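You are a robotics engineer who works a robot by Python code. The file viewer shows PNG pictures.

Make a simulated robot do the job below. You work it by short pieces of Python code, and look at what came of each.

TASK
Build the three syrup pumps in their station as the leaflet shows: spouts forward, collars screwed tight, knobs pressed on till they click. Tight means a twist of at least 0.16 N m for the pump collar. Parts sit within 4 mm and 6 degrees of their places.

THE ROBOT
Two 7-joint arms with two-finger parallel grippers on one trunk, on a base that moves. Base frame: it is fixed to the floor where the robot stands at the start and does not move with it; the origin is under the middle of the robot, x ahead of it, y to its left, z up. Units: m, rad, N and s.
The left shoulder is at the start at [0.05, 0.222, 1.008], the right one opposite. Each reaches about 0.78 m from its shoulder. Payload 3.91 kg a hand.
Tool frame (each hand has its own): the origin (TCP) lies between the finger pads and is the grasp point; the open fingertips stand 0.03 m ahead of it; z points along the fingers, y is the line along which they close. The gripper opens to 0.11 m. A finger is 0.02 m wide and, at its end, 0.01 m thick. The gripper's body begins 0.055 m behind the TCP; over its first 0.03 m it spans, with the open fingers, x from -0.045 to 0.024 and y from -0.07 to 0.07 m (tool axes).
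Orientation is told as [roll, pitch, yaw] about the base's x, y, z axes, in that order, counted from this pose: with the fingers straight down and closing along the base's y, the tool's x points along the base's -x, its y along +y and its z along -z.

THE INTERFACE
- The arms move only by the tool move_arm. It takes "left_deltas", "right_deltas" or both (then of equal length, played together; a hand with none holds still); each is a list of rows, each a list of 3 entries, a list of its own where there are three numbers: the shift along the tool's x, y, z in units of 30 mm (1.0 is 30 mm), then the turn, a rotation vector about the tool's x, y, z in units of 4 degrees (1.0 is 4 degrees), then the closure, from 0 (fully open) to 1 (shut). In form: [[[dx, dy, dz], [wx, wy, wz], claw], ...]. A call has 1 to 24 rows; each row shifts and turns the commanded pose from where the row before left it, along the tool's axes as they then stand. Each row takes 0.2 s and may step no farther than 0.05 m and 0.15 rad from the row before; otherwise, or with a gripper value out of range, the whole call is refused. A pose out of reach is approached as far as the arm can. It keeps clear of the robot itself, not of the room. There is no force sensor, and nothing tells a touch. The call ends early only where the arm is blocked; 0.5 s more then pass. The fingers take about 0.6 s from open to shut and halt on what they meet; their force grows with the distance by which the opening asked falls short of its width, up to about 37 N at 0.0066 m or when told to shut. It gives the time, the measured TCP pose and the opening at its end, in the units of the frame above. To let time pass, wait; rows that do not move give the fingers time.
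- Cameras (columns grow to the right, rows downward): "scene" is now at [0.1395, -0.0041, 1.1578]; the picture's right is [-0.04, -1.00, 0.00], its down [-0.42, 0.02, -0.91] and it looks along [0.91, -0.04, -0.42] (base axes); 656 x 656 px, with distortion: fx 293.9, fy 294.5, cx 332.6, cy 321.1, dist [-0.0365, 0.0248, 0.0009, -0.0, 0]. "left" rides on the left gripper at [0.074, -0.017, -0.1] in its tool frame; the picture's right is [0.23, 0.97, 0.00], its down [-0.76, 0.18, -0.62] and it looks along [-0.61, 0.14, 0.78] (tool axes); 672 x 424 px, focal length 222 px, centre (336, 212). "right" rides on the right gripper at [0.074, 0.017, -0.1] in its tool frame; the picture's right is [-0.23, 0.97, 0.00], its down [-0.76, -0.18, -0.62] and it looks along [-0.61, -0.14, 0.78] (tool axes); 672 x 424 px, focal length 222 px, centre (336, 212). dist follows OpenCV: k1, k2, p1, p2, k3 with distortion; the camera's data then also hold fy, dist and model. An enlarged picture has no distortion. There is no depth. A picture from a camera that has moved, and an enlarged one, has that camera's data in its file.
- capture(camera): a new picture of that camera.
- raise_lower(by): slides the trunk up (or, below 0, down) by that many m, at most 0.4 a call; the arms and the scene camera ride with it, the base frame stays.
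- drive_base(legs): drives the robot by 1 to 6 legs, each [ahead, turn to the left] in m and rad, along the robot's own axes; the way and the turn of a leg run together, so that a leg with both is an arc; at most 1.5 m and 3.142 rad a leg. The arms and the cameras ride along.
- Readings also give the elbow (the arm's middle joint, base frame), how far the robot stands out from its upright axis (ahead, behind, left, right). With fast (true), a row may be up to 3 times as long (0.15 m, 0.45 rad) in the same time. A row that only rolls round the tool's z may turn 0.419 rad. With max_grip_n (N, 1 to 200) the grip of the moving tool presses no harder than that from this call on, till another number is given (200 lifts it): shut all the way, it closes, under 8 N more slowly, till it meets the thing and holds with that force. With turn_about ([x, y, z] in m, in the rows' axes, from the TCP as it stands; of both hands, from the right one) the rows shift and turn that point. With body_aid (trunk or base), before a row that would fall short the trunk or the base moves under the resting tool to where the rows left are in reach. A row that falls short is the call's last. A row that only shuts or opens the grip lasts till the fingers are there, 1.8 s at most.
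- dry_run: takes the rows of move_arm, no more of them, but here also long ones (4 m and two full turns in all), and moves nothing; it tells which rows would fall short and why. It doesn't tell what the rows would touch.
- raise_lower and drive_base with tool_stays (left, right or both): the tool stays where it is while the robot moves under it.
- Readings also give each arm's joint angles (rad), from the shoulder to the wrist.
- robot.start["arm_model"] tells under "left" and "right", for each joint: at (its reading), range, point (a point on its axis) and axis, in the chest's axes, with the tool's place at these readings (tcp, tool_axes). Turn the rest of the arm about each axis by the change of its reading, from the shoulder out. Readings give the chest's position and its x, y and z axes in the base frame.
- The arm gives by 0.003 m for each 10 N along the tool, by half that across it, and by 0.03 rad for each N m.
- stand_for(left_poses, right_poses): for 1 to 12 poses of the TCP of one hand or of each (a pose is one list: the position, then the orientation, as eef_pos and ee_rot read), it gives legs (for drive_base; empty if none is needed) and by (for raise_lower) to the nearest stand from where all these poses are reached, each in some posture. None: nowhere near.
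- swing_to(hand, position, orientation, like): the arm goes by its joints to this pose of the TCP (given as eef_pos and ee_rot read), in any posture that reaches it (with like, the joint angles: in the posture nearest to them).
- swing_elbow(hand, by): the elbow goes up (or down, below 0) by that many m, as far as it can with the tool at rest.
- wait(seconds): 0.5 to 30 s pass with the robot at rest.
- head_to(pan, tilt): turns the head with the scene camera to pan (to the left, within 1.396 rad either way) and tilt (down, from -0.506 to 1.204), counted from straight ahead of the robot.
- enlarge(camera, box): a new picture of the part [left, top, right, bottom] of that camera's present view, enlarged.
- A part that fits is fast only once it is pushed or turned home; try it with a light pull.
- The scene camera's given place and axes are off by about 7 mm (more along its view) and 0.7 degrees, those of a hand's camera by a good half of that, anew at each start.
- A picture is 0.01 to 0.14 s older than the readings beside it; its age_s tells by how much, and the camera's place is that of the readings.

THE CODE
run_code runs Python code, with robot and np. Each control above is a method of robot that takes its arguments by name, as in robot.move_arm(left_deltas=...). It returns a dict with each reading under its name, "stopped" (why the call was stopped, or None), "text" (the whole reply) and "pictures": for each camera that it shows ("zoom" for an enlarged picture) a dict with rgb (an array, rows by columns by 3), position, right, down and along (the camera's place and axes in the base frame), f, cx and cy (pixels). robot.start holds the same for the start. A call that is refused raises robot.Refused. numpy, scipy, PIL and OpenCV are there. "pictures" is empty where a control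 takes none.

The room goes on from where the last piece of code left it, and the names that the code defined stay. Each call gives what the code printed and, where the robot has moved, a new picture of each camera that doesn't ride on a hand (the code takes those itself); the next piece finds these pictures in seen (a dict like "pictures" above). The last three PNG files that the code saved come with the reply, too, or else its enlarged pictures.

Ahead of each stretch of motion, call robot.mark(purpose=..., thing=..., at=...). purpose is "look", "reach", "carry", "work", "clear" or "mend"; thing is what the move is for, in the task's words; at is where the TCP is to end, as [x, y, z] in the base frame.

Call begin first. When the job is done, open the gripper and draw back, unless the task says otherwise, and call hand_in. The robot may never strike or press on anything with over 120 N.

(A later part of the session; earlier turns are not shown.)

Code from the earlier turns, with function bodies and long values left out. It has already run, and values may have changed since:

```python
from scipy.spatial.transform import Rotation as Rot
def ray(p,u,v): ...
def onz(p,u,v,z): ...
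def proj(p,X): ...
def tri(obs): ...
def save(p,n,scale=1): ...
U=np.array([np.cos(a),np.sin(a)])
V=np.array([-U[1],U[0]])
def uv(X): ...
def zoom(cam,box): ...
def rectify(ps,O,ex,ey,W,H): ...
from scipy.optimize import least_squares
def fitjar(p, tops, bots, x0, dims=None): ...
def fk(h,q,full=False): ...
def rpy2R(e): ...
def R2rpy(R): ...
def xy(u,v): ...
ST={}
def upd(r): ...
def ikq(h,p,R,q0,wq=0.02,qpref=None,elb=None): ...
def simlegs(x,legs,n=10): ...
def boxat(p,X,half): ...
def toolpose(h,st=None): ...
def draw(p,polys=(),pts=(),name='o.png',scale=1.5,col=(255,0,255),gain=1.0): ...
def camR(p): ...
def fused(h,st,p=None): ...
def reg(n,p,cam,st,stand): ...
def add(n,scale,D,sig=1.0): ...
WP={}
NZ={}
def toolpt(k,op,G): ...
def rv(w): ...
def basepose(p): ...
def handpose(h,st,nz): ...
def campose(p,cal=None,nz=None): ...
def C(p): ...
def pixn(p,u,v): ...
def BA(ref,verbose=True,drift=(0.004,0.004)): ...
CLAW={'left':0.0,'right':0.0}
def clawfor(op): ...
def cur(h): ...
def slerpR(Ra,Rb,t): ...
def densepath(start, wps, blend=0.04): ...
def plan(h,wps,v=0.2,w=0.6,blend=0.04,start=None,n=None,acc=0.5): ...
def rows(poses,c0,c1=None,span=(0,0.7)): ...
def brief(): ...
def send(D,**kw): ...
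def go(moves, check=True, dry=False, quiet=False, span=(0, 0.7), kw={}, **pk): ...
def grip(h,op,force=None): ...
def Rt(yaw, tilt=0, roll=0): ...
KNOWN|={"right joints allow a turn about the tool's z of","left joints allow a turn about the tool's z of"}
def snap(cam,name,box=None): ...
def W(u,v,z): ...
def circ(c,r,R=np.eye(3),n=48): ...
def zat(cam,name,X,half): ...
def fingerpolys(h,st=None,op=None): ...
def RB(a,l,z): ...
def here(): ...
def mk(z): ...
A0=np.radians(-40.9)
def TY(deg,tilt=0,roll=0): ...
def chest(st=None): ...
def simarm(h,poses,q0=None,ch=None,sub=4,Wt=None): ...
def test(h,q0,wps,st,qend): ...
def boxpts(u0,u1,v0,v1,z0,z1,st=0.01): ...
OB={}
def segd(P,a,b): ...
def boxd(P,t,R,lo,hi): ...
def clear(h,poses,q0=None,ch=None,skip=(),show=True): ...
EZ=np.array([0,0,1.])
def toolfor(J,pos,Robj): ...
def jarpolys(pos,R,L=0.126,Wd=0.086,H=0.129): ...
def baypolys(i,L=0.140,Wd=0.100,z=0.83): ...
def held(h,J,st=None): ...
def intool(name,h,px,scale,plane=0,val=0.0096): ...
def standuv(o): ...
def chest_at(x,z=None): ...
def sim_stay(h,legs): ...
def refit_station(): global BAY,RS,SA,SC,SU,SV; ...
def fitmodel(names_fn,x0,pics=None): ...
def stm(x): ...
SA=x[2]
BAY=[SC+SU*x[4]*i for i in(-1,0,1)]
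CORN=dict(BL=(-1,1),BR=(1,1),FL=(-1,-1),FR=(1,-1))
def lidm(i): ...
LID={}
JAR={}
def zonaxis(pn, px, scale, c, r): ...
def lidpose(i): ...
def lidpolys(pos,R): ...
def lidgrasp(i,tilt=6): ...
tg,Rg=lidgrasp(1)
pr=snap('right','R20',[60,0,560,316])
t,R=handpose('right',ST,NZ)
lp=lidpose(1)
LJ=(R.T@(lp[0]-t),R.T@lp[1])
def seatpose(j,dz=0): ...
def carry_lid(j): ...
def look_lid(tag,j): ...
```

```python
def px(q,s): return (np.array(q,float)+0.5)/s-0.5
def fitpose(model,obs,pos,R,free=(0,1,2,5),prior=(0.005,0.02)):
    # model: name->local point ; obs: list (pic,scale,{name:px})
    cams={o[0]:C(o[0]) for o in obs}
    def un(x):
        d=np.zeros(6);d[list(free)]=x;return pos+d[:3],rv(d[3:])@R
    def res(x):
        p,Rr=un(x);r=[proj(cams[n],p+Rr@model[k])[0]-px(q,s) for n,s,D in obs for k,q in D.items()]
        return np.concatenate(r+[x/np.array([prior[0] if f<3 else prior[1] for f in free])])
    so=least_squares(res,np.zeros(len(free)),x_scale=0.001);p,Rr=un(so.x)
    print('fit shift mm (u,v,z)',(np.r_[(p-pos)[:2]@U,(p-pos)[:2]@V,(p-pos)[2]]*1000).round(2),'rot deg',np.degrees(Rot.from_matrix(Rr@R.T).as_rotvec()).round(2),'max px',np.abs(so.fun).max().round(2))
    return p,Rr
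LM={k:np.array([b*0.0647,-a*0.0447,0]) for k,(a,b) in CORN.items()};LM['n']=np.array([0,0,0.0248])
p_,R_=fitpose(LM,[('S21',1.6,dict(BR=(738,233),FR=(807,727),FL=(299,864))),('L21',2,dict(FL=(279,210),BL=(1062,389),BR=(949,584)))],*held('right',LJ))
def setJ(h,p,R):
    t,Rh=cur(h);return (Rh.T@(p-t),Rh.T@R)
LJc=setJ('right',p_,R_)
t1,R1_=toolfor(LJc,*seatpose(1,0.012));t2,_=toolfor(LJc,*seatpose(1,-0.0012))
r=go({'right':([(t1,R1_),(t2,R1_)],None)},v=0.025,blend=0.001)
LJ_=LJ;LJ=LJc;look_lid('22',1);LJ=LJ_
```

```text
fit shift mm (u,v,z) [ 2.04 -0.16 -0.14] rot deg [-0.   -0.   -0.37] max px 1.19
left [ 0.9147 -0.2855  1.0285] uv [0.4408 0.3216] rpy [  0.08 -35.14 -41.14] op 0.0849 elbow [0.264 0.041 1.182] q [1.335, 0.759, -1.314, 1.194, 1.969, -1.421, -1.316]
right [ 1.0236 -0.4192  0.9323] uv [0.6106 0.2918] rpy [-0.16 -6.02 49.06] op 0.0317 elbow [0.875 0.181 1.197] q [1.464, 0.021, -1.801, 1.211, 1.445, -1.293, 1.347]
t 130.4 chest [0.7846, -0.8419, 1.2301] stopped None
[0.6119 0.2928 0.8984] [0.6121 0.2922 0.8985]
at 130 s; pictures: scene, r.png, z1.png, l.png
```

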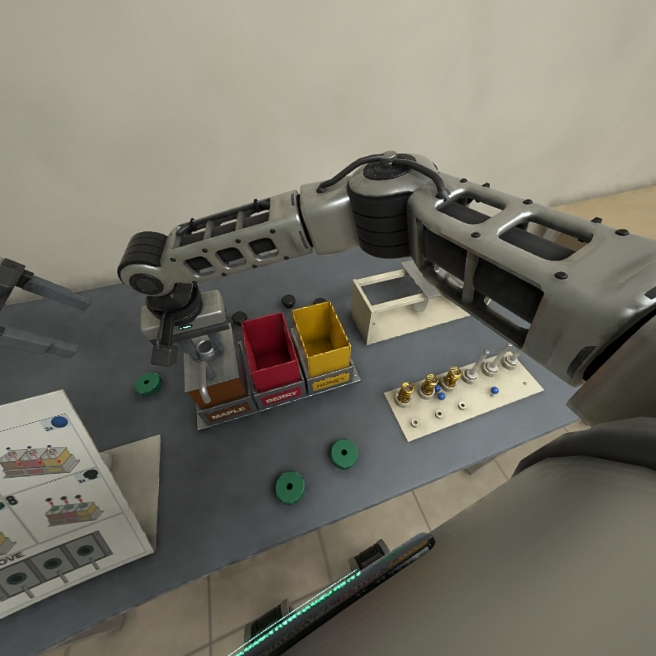

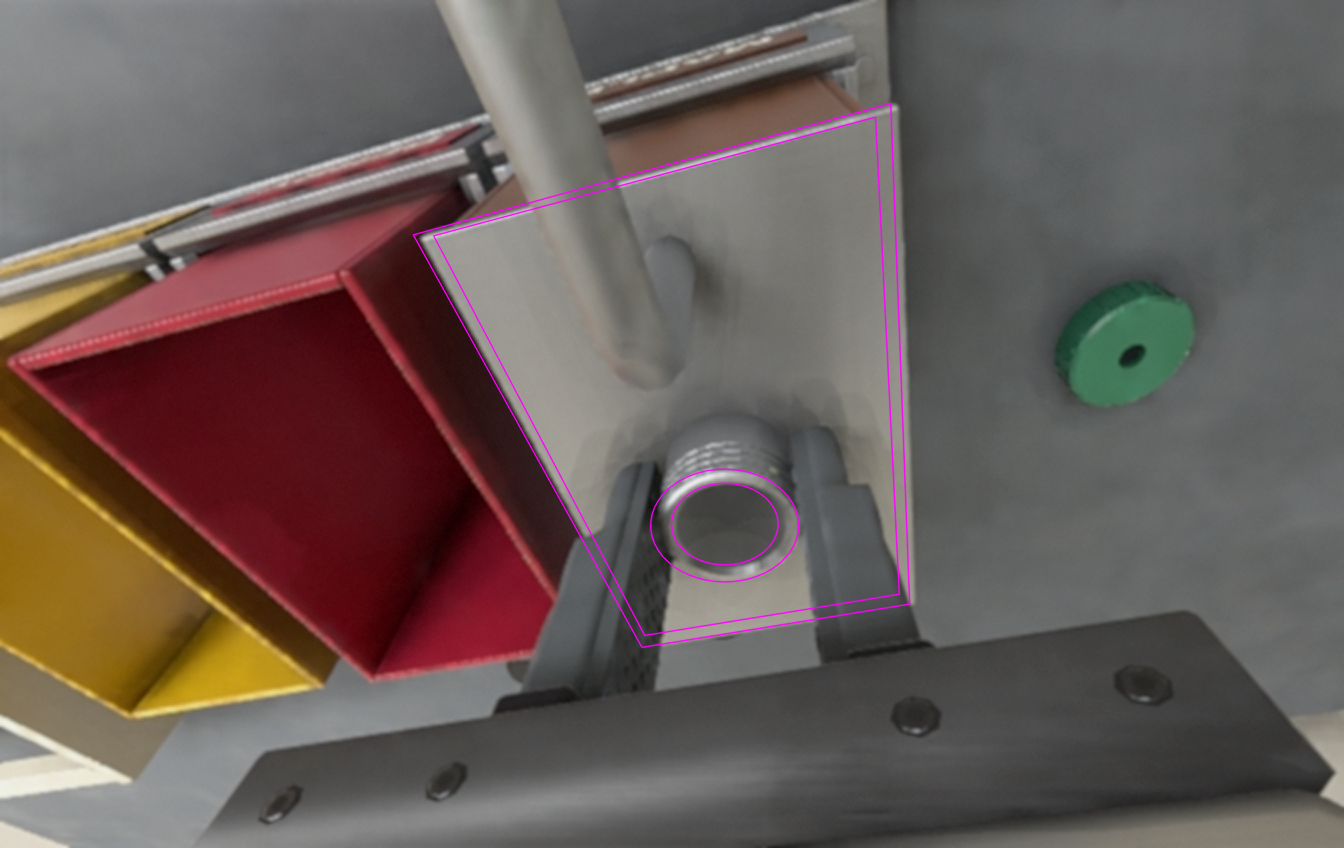

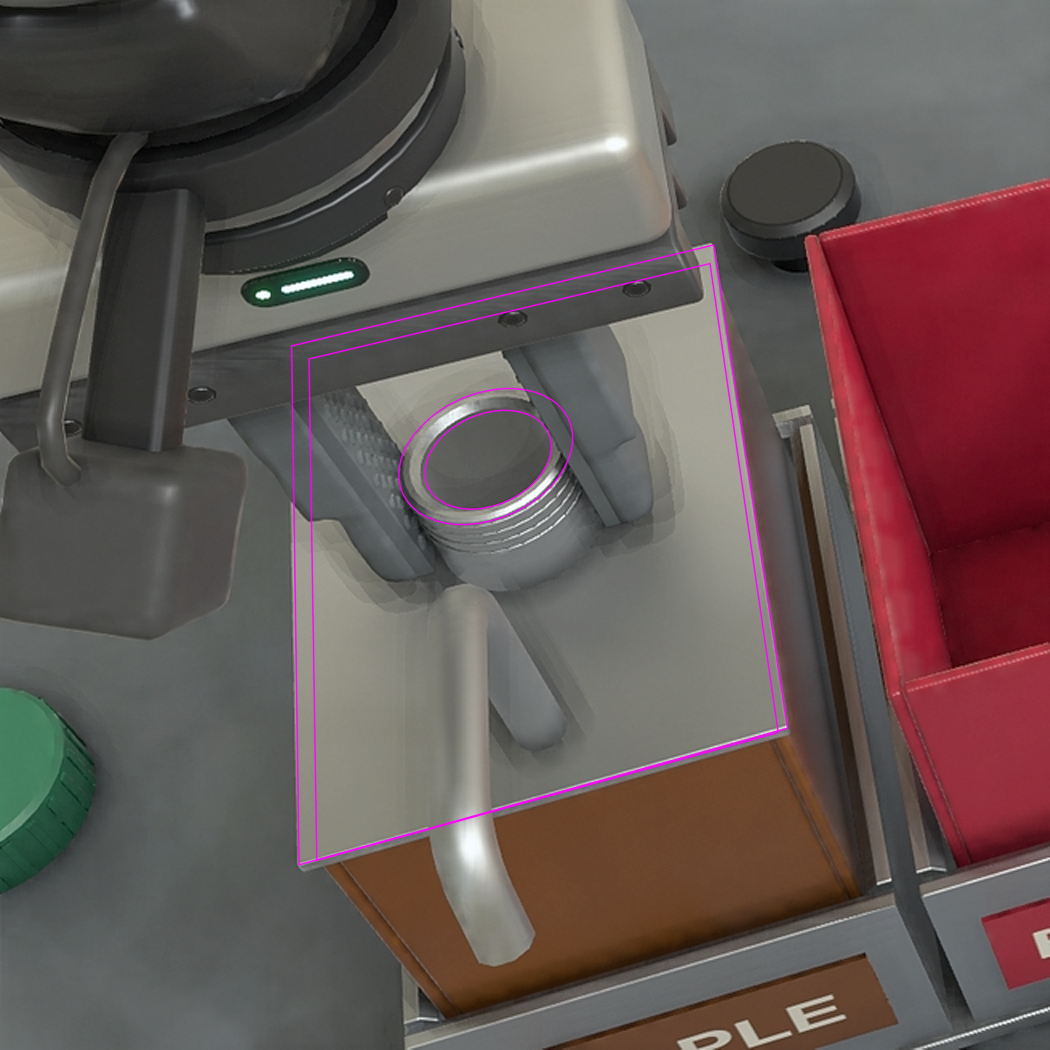

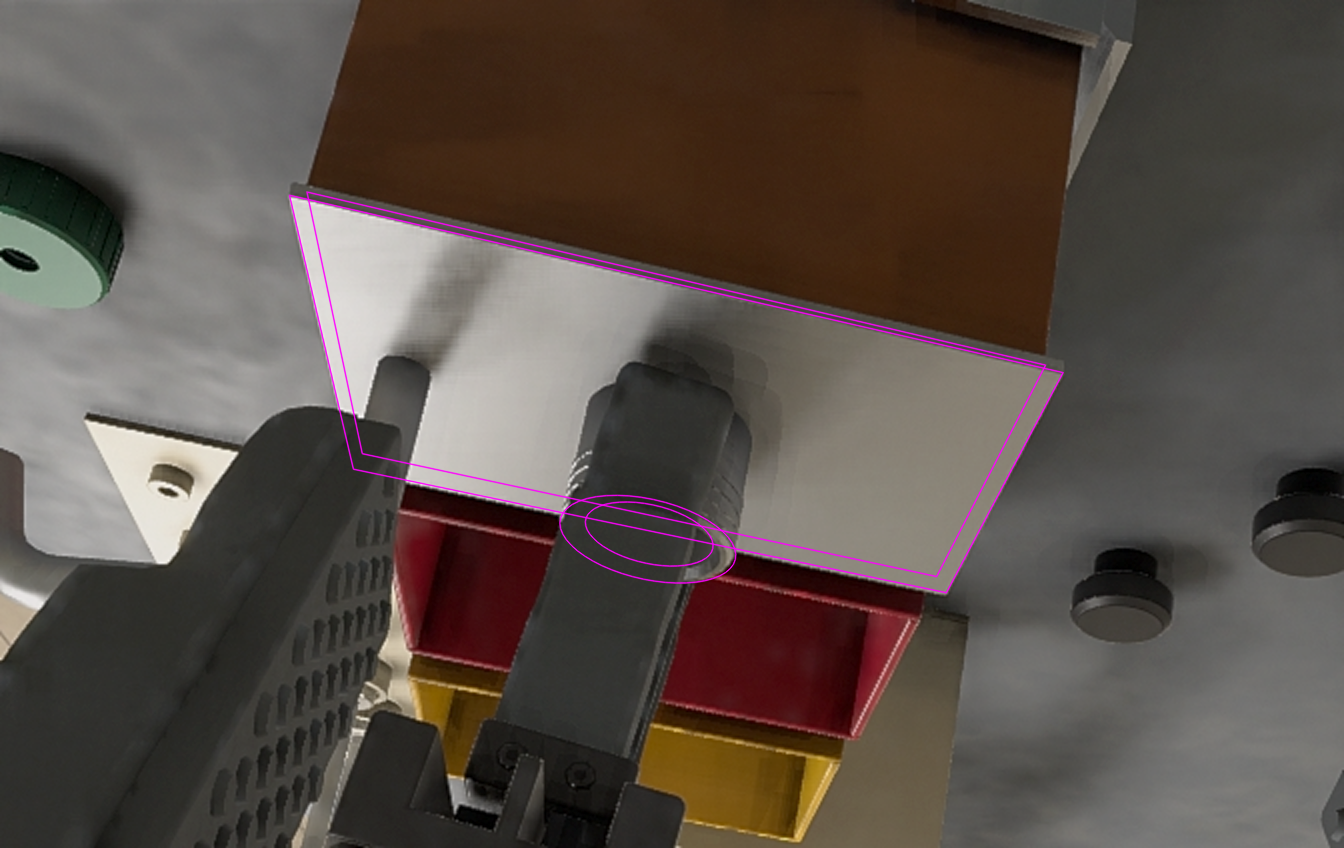

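```python
def next_lid(i):
    t0,R0_=cur('right');robot.mark(purpose='clear',thing='pump lid',at=(t0+EZ*0.07).tolist())
    grip('right',0.052)
    tg,Rg=lidgrasp(i,6 if i<3 else 9)
    robot.mark(purpose='reach',thing='pump lid',at=tg.tolist())
    wps=[(t0+EZ*0.085,None),(tg+EZ*0.09,Rg),(tg+EZ*0.035,Rg)]
    clear('right',plan('right',wps+[(tg,Rg)],blend=0.035))
    r=go({'right':(wps,None)},blend=0.035)
    pr=snap('right','Rl%d'%i,[60,0,560,316]);draw(C(pr),lidpolys(*lidpose(i)),name='r.png',scale=2,gain=1.2)
    return tg,Rg
tg,Rg=next_lid(2)
```

```text
right opening 0.0525
right N 20 maxerr 0.0 q [ 1.46  1.1  -1.81  1.23  1.61 -1.14  0.25] margin [1.31 0.42 0.76 0.83 1.25 0.58 1.65] elbow [1.16  0.069 1.209] {'leaflet': (0.074, 'body', 1), 'spouts': (0.028, 'body', 20), 'lefthand': (0.065, 'body', 1)}
left [ 0.9144 -0.2855  1.0277] uv [0.4405 0.3214] rpy [  0.01 -35.13 -41.07] op 0.0849 elbow [0.265 0.04  1.184] q [1.335, 0.759, -1.314, 1.194, 1.969, -1.422, -1.314]
right [ 1.4477 -0.7025  0.9636] uv [1.1167 0.3554] rpy [ 0.03 -6.27 48.59] op 0.0525 elbow [1.166 0.058 1.222] q [1.546, 1.147, -1.801, 1.292, 1.602, -1.22, 0.269]
t 135.2 chest [0.7841, -0.8418, 1.229] stopped None
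at 135 s; pictures: scene, r.png
```

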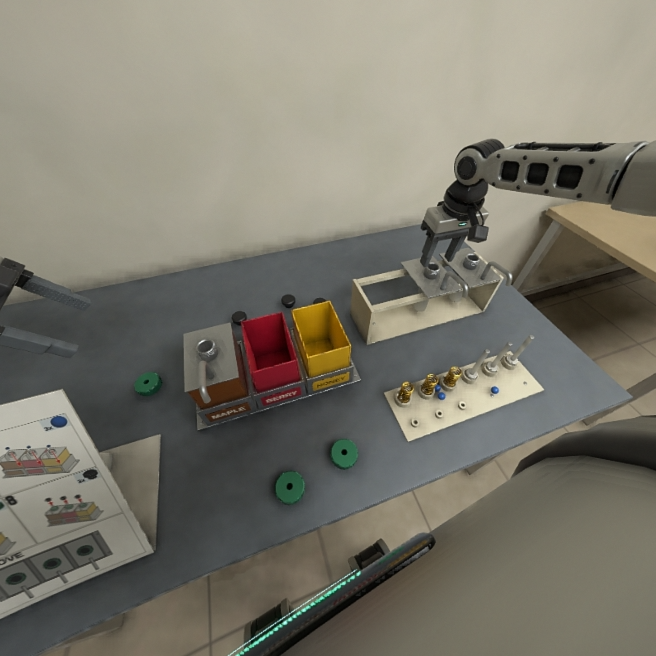

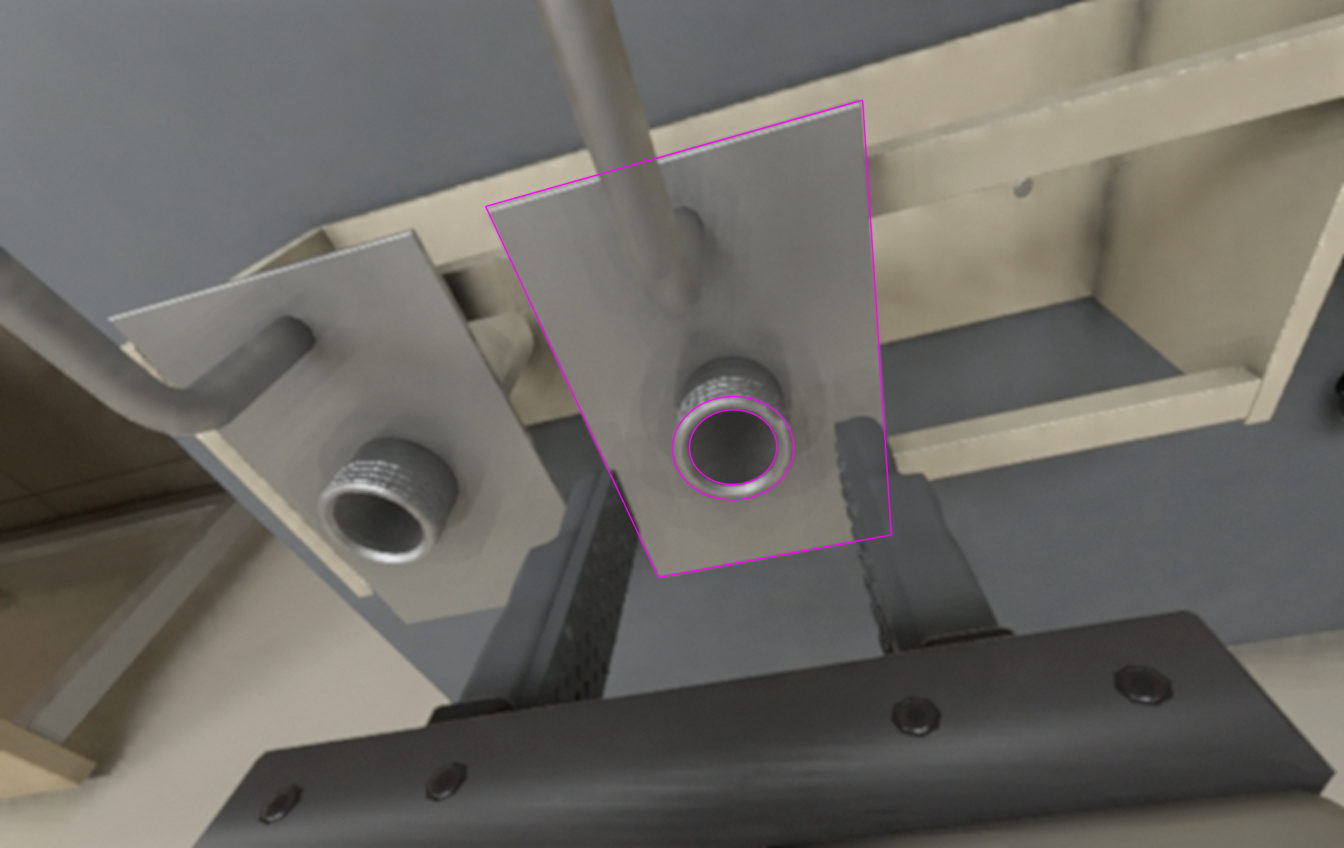

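```python
def take_lid(i):
    global LJ
    r=go({'right':([(tg,Rg)],0.046)},v=0.1,quiet=True)
    grip('right',0)
    snap('right','Rg%d'%i);t,R=handpose('right',ST,NZ);lp=lidpose(i);LJ=(R.T@(lp[0]-t),R.T@lp[1]);print(LJ[0]);LJ[0][1]=0
    assert 0.030<ST['right_opening']<0.034
take_lid(2)
r=carry_lid(2);look_lid('23',2)
```

```text
right opening 0.0316
[0.0011 0.0002 0.0329]
right N 19 maxerr 0.0 q [ 1.53  0.39 -1.81  1.58  1.42 -1.29  1.36] margin [1.21 0.79 0.75 0.78 1.25 0.5  1.64] elbow [0.983 0.182 1.212] {'spouts': (0.034, 'body', 1)}
left [ 0.9146 -0.2857  1.0289] uv [0.4408 0.3214] rpy [  0.   -35.11 -41.11] op 0.0849 elbow [0.265 0.041 1.177] q [1.349, 0.761, -1.311, 1.199, 1.972, -1.435, -1.304]
right [ 1.1041 -0.4892  0.9488] uv [0.7173 0.2917] rpy [ 0.12 -6.18 48.6 ] op 0.0316 elbow [0.979 0.184 1.216] q [1.571, 0.375, -1.85, 1.58, 1.459, -1.265, 1.358]
t 142.4 chest [0.7846, -0.8422, 1.2233] stopped None
[0.7172 0.2942 0.916 ] [0.7176 0.2926 0.8985]
at 142 s; pictures: scene, r.png, z1.png, l.png
```

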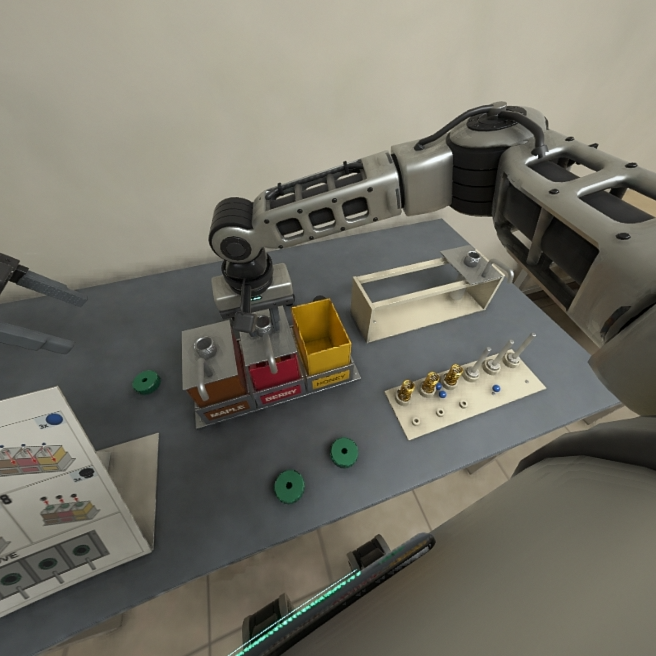

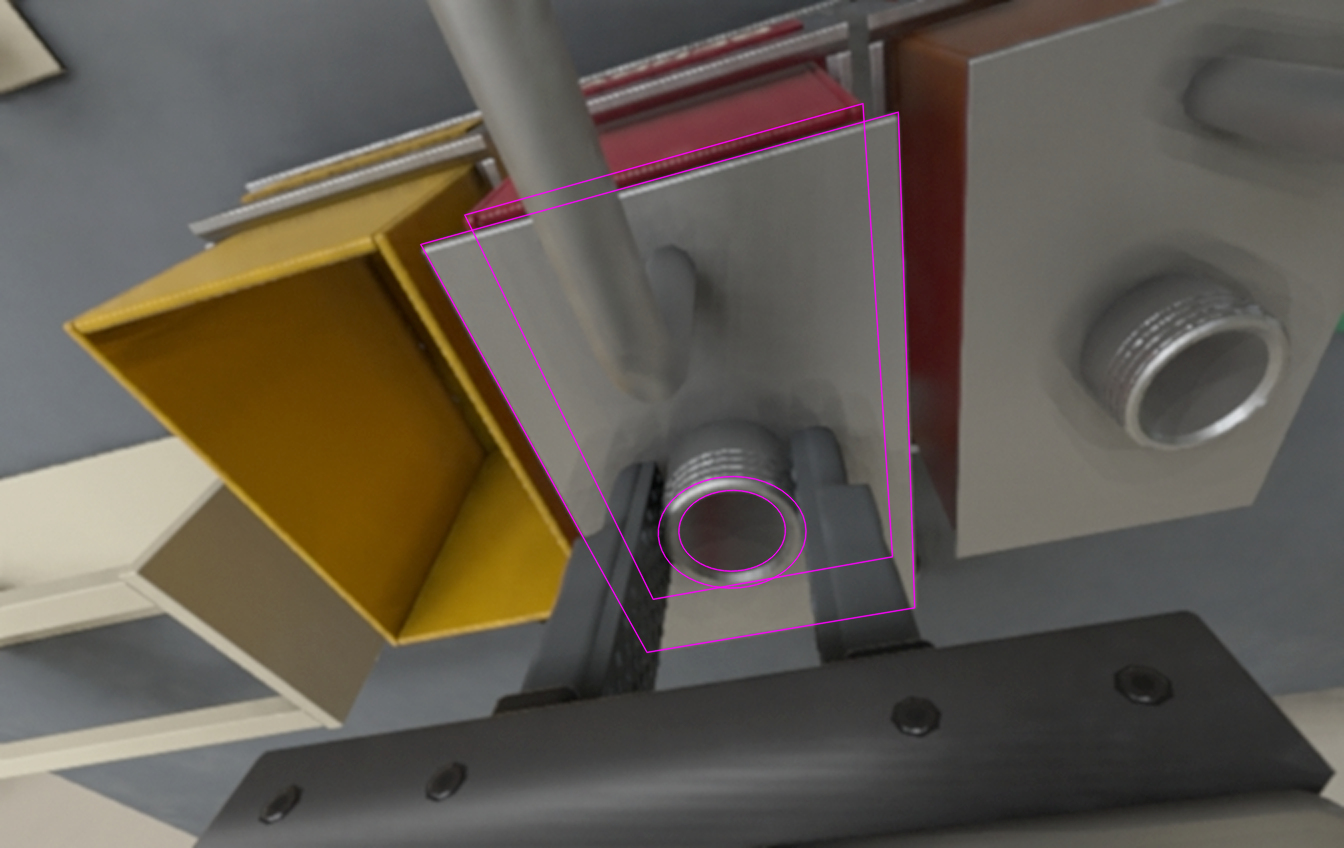

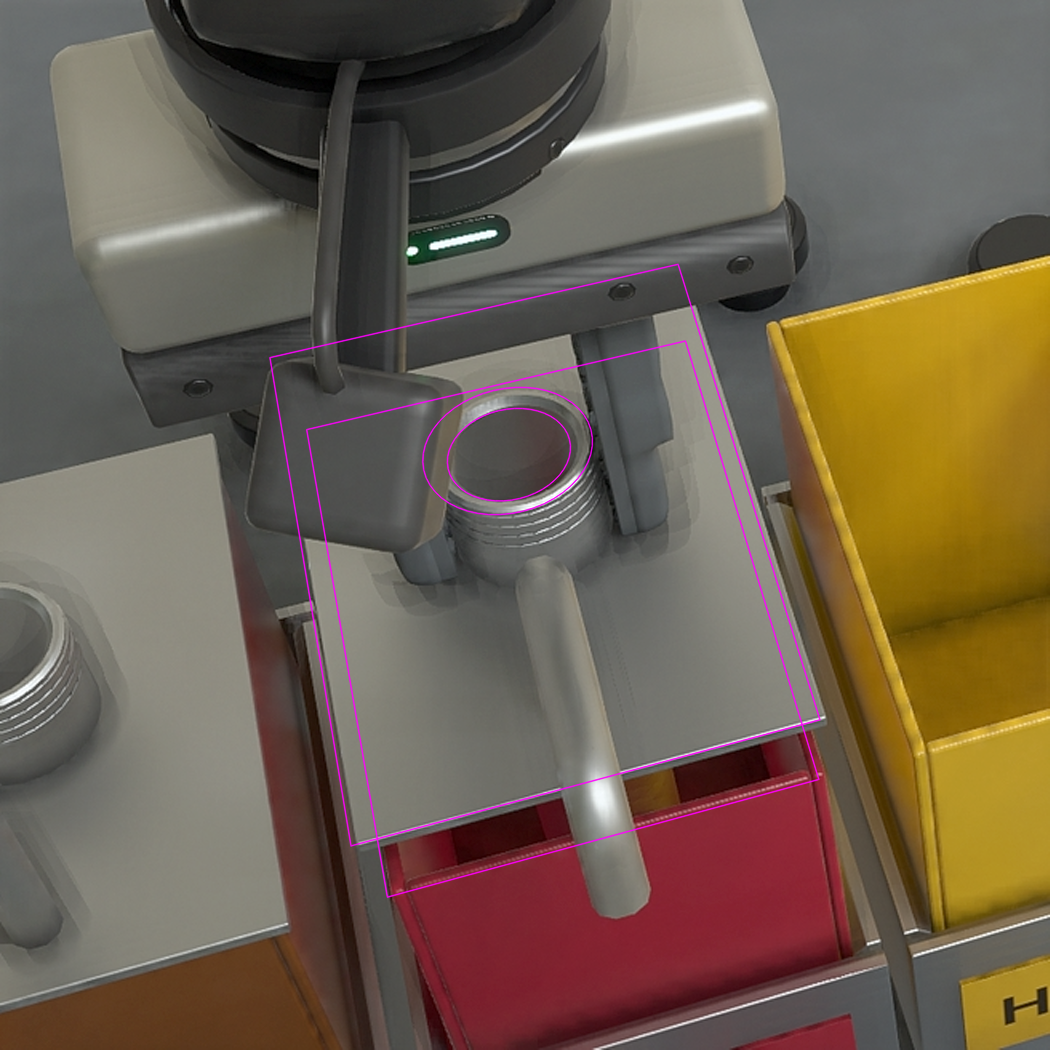

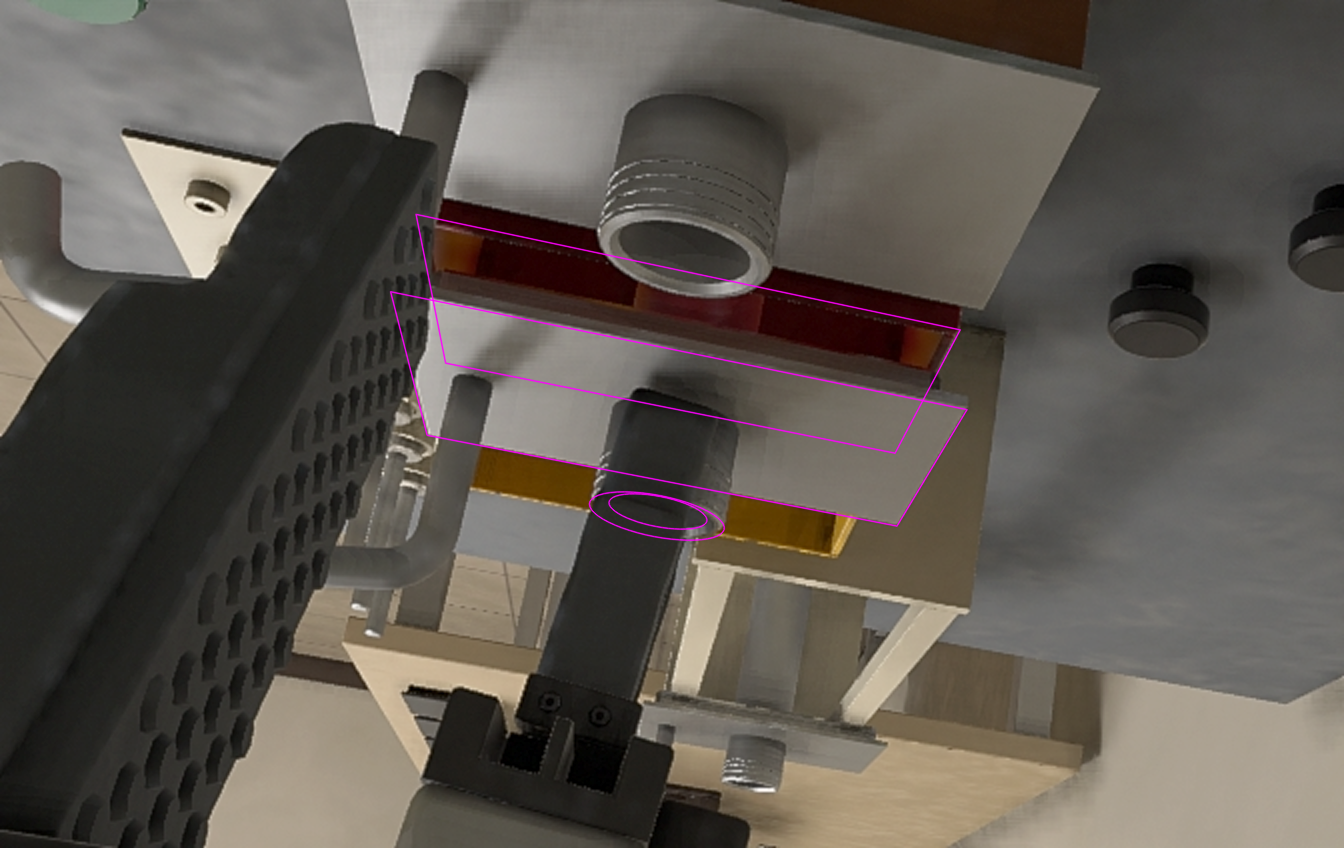

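```python
def seat_lid(j,pr_=None):
    LJc=setJ('right',*(held('right',LJ) if pr_ is None else pr_))
    t1,R1_=toolfor(LJc,*seatpose(j,0.012));t2,_=toolfor(LJc,*seatpose(j,-0.0012))
    r=go({'right':([(t1,R1_),(t2,R1_)],None)},v=0.025,blend=0.001,quiet=True)
    pos,R=held('right',LJc);print('seated',uv(pos),uv(seatpose(j)[0]))
    ps=zat('scene','Sseat%d'%j,pos,58);draw(C(ps),lidpolys(*seatpose(j)),name='z1.png',scale=1.6,gain=1.2)
    return pos
pos=seat_lid(2)
```

```text
seated [0.7186 0.2926 0.9002] [0.7176 0.2926 0.8985]
at 144 s; pictures: scene, z1.png
```

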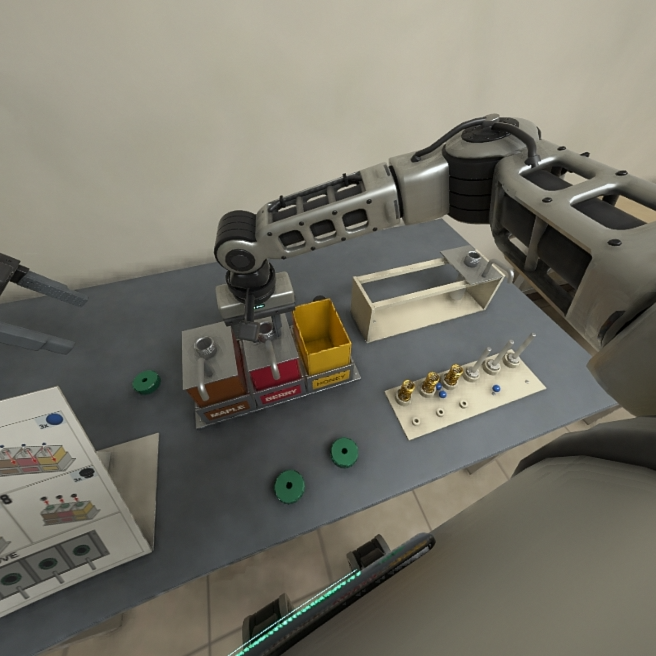

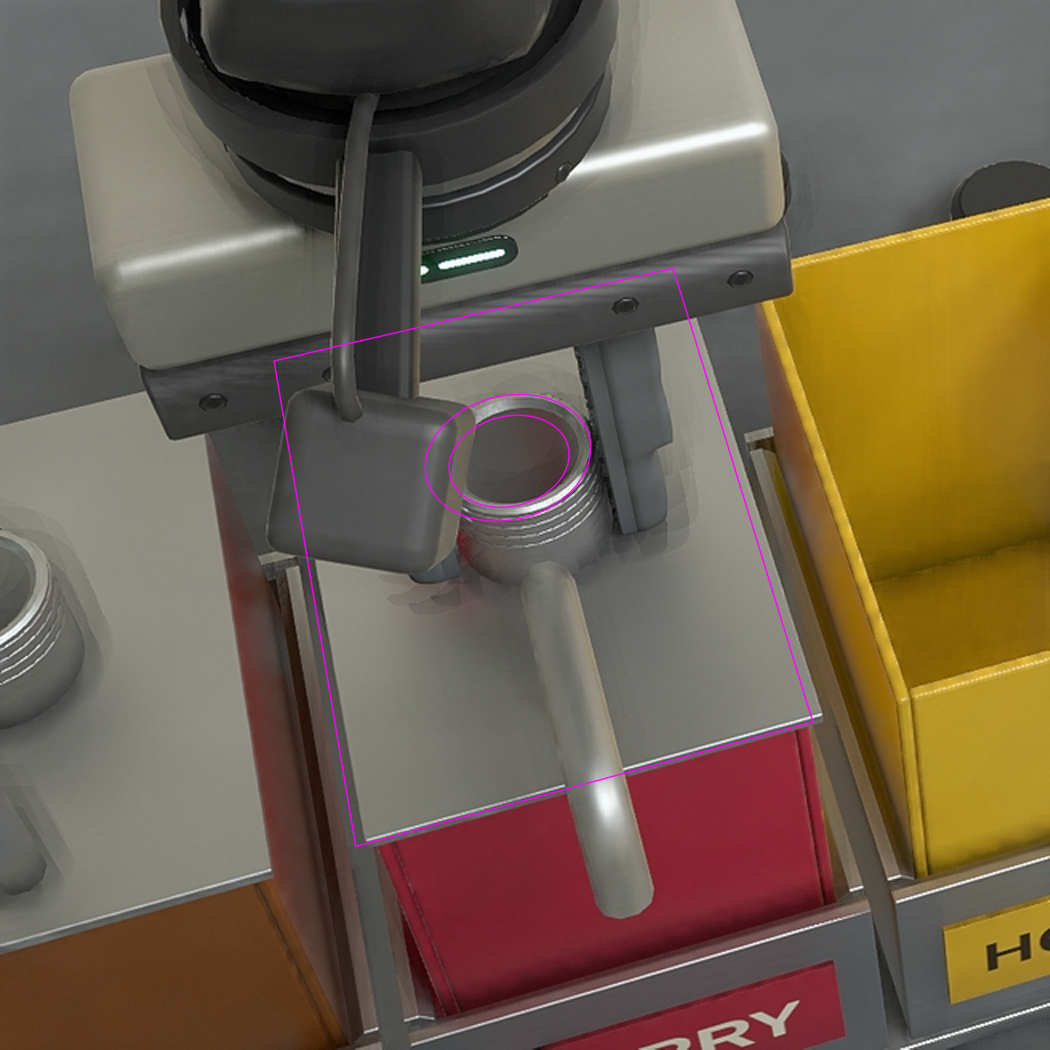

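```python
pl=zat('left','Lseat2',seatpose(2)[0],70);draw(C(pl),lidpolys(*seatpose(2))[:1]+lidpolys(*seatpose(1))[:1],name='l.png',scale=2,gain=1.4)
pr=snap('right','Rseat2',[60,0,560,316]);draw(C(pr),lidpolys(*seatpose(2))+lidpolys(*seatpose(1)),name='r.png',scale=2,gain=1.2);brief()
```

```text
left [ 0.9145 -0.2856  1.0289] uv [0.4407 0.3214] rpy [  0.   -35.11 -41.05] op 0.0849 elbow [0.265 0.041 1.177] q [1.349, 0.761, -1.311, 1.197, 1.972, -1.435, -1.304]
right [ 1.1041 -0.4912  0.9331] uv [0.7186 0.2901] rpy [ 0.11 -6.25 48.73] op 0.0316 elbow [0.977 0.182 1.206] q [1.539, 0.374, -1.862, 1.571, 1.429, -1.243, 1.361]
t 144.0 chest [0.7845, -0.8424, 1.2233] stopped None
at 144 s; pictures: l.png, r.png
```

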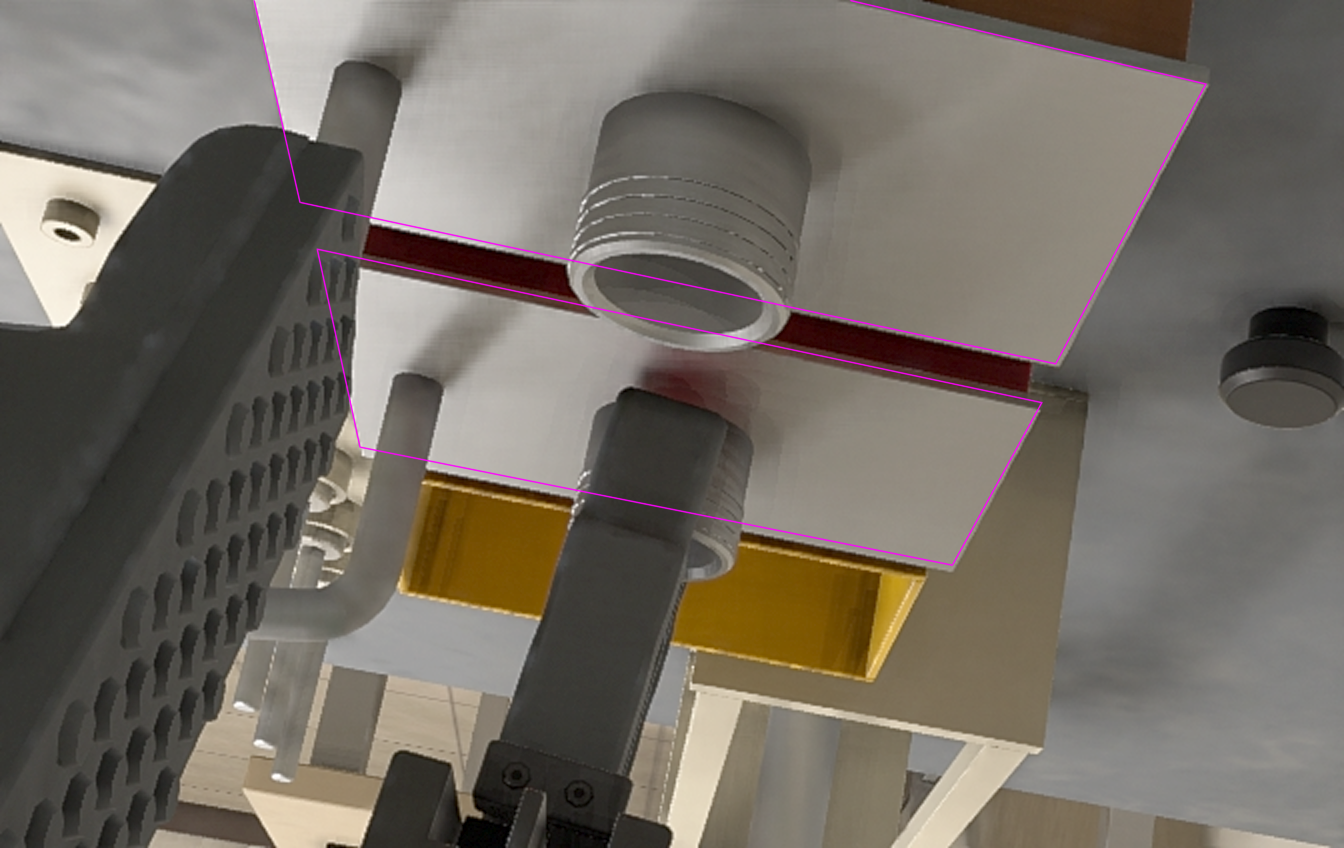

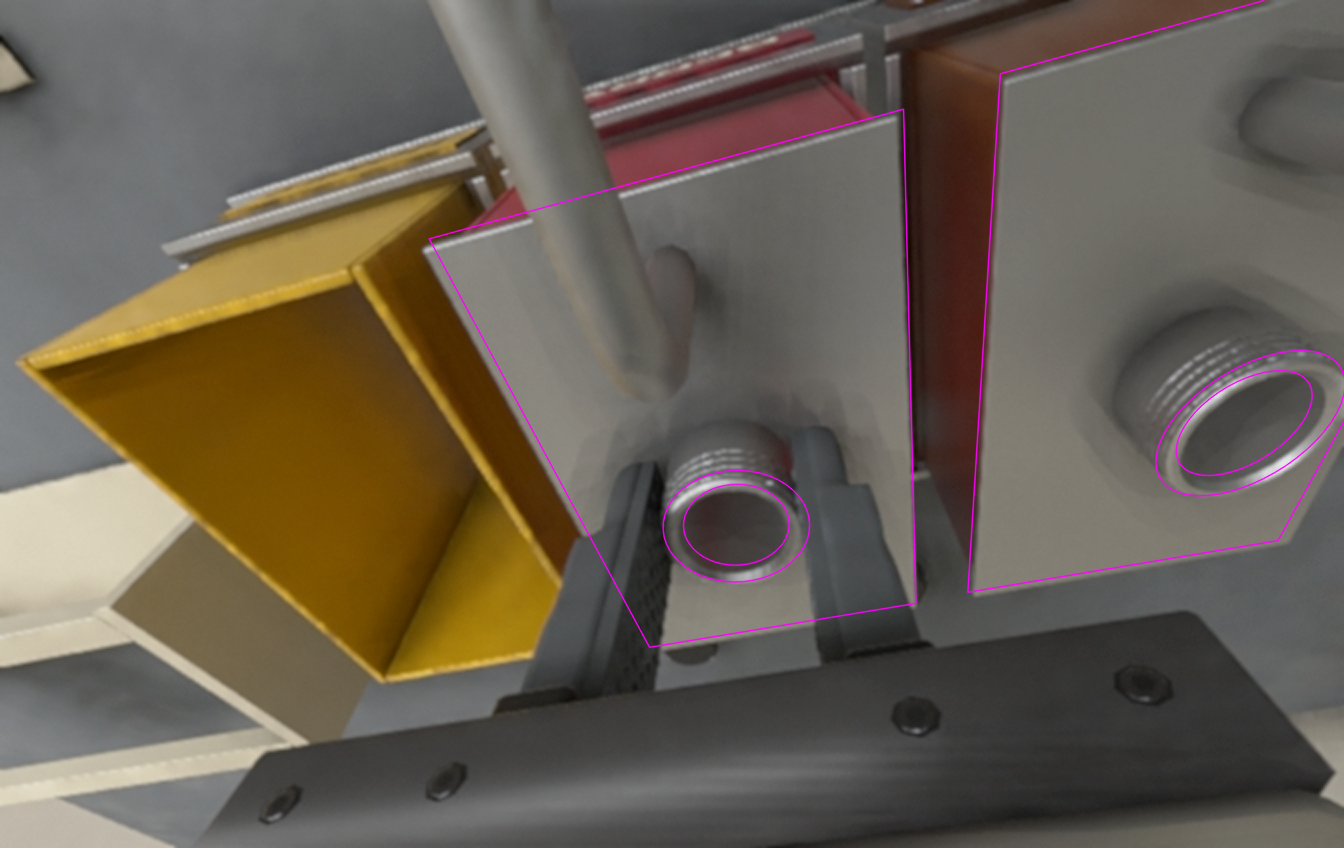

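```python
LOG={'left':[],'right':[]}   # (cumulative transform from the log's start, measured pose, tag)
CUM={h:(np.zeros(3),np.eye(3)) for h in LOG};FREE=[True]
def send(D,**kw):
    N=len(next(iter(D.values())))
    for a in range(0,N,24):
        r=upd(robot.move_arm(**{h+'_deltas':D[h][a:a+24] for h in D},**kw))
        for h in D:
            CLAW[h]=D[h][min(a+23,N-1)][2];p,R=CUM[h]
            for d_,w_,_ in D[h][a:a+24]: p=p+R@np.array(d_)*0.03;R=R@rv(np.radians(np.array(w_)*4))
            CUM[h]=(p,R);LOG[h].append((CUM[h],cur(h),FREE[0],ST['t']))
        extra=[k for k in r if k not in KNOWN]
        if extra or r['stopped']: print('!!',r['stopped'],{k:r[k] for k in extra});return r
    return r
tg,Rg=next_lid(3)
```

```text
right opening 0.0524
right N 20 maxerr 0.0 q [ 1.46  1.14 -1.84  0.91  1.79 -1.09 -0.15] margin [1.24 0.78 0.71 0.74 1.07 0.63 1.63] elbow [1.167 0.059 1.202] {'spouts': (0.025, 'body', 20)}
left [ 0.9145 -0.2855  1.0285] uv [0.4406 0.3214] rpy [  0.01 -35.07 -41.03] op 0.0849 elbow [0.265 0.041 1.177] q [1.347, 0.761, -1.311, 1.197, 1.97, -1.433, -1.304]
right [ 1.5321 -0.7707  0.9618] uv [1.2251 0.3591] rpy [ 0.21 -8.86 49.  ] op 0.0524 elbow [1.172 0.054 1.213] q [1.539, 1.169, -1.827, 0.948, 1.754, -1.18, -0.131]
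t 148.7 chest [0.7846, -0.8424, 1.2237] stopped None
at 149 s; pictures: scene, r.png
```

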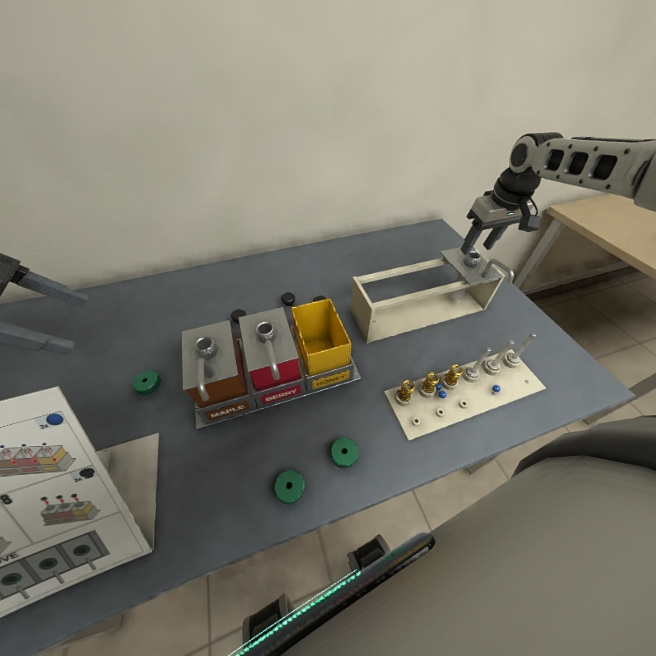

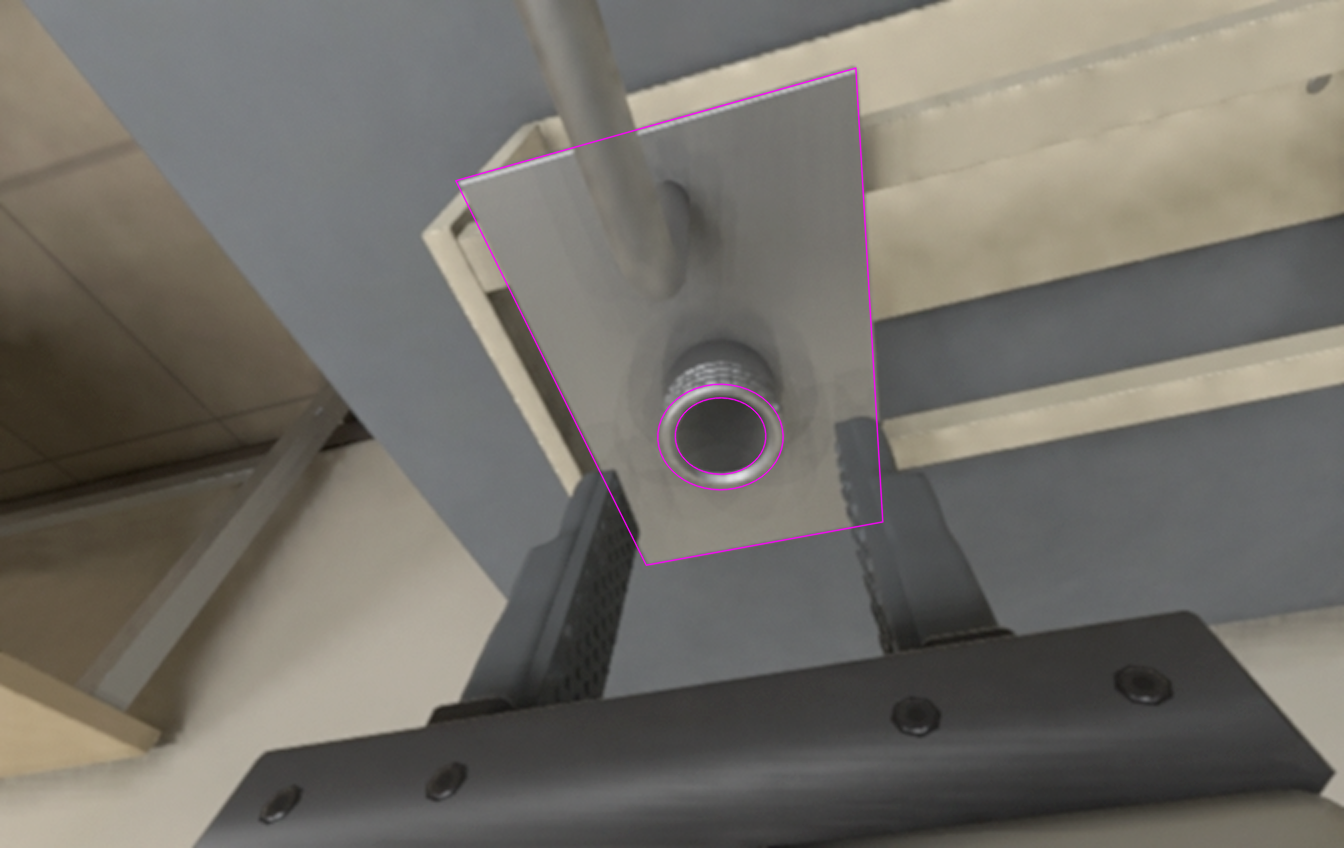

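```python
take_lid(3)
r=carry_lid(3);look_lid('24',3)
```

```text
right opening 0.0316
[0.0001 0.0018 0.0326]
right N 20 maxerr 0.0 q [ 1.58  0.71 -1.87  1.82  1.34 -1.24  1.28] margin [1.14 1.11 0.69 0.65 1.09 0.53 1.72] elbow [1.074 0.147 1.219] {'spouts': (0.031, 'body', 1)}
left [ 0.9148 -0.2862  1.0282] uv [0.4413 0.3211] rpy [  0.04 -35.1  -41.07] op 0.0849 elbow [0.264 0.039 1.178] q [1.339, 0.759, -1.314, 1.194, 1.969, -1.424, -1.312]
right [ 1.1809 -0.5606  0.9486] uv [0.8221 0.288 ] rpy [-0.42 -9.02 49.12] op 0.0316 elbow [1.071 0.145 1.223] q [1.567, 0.709, -1.871, 1.812, 1.333, -1.236, 1.279]
t 156.1 chest [0.7845, -0.8436, 1.228] stopped None
[0.8223 0.293  0.9164] [0.8215 0.2914 0.8985]
at 156 s; pictures: scene, r.png, z1.png, l.png
```

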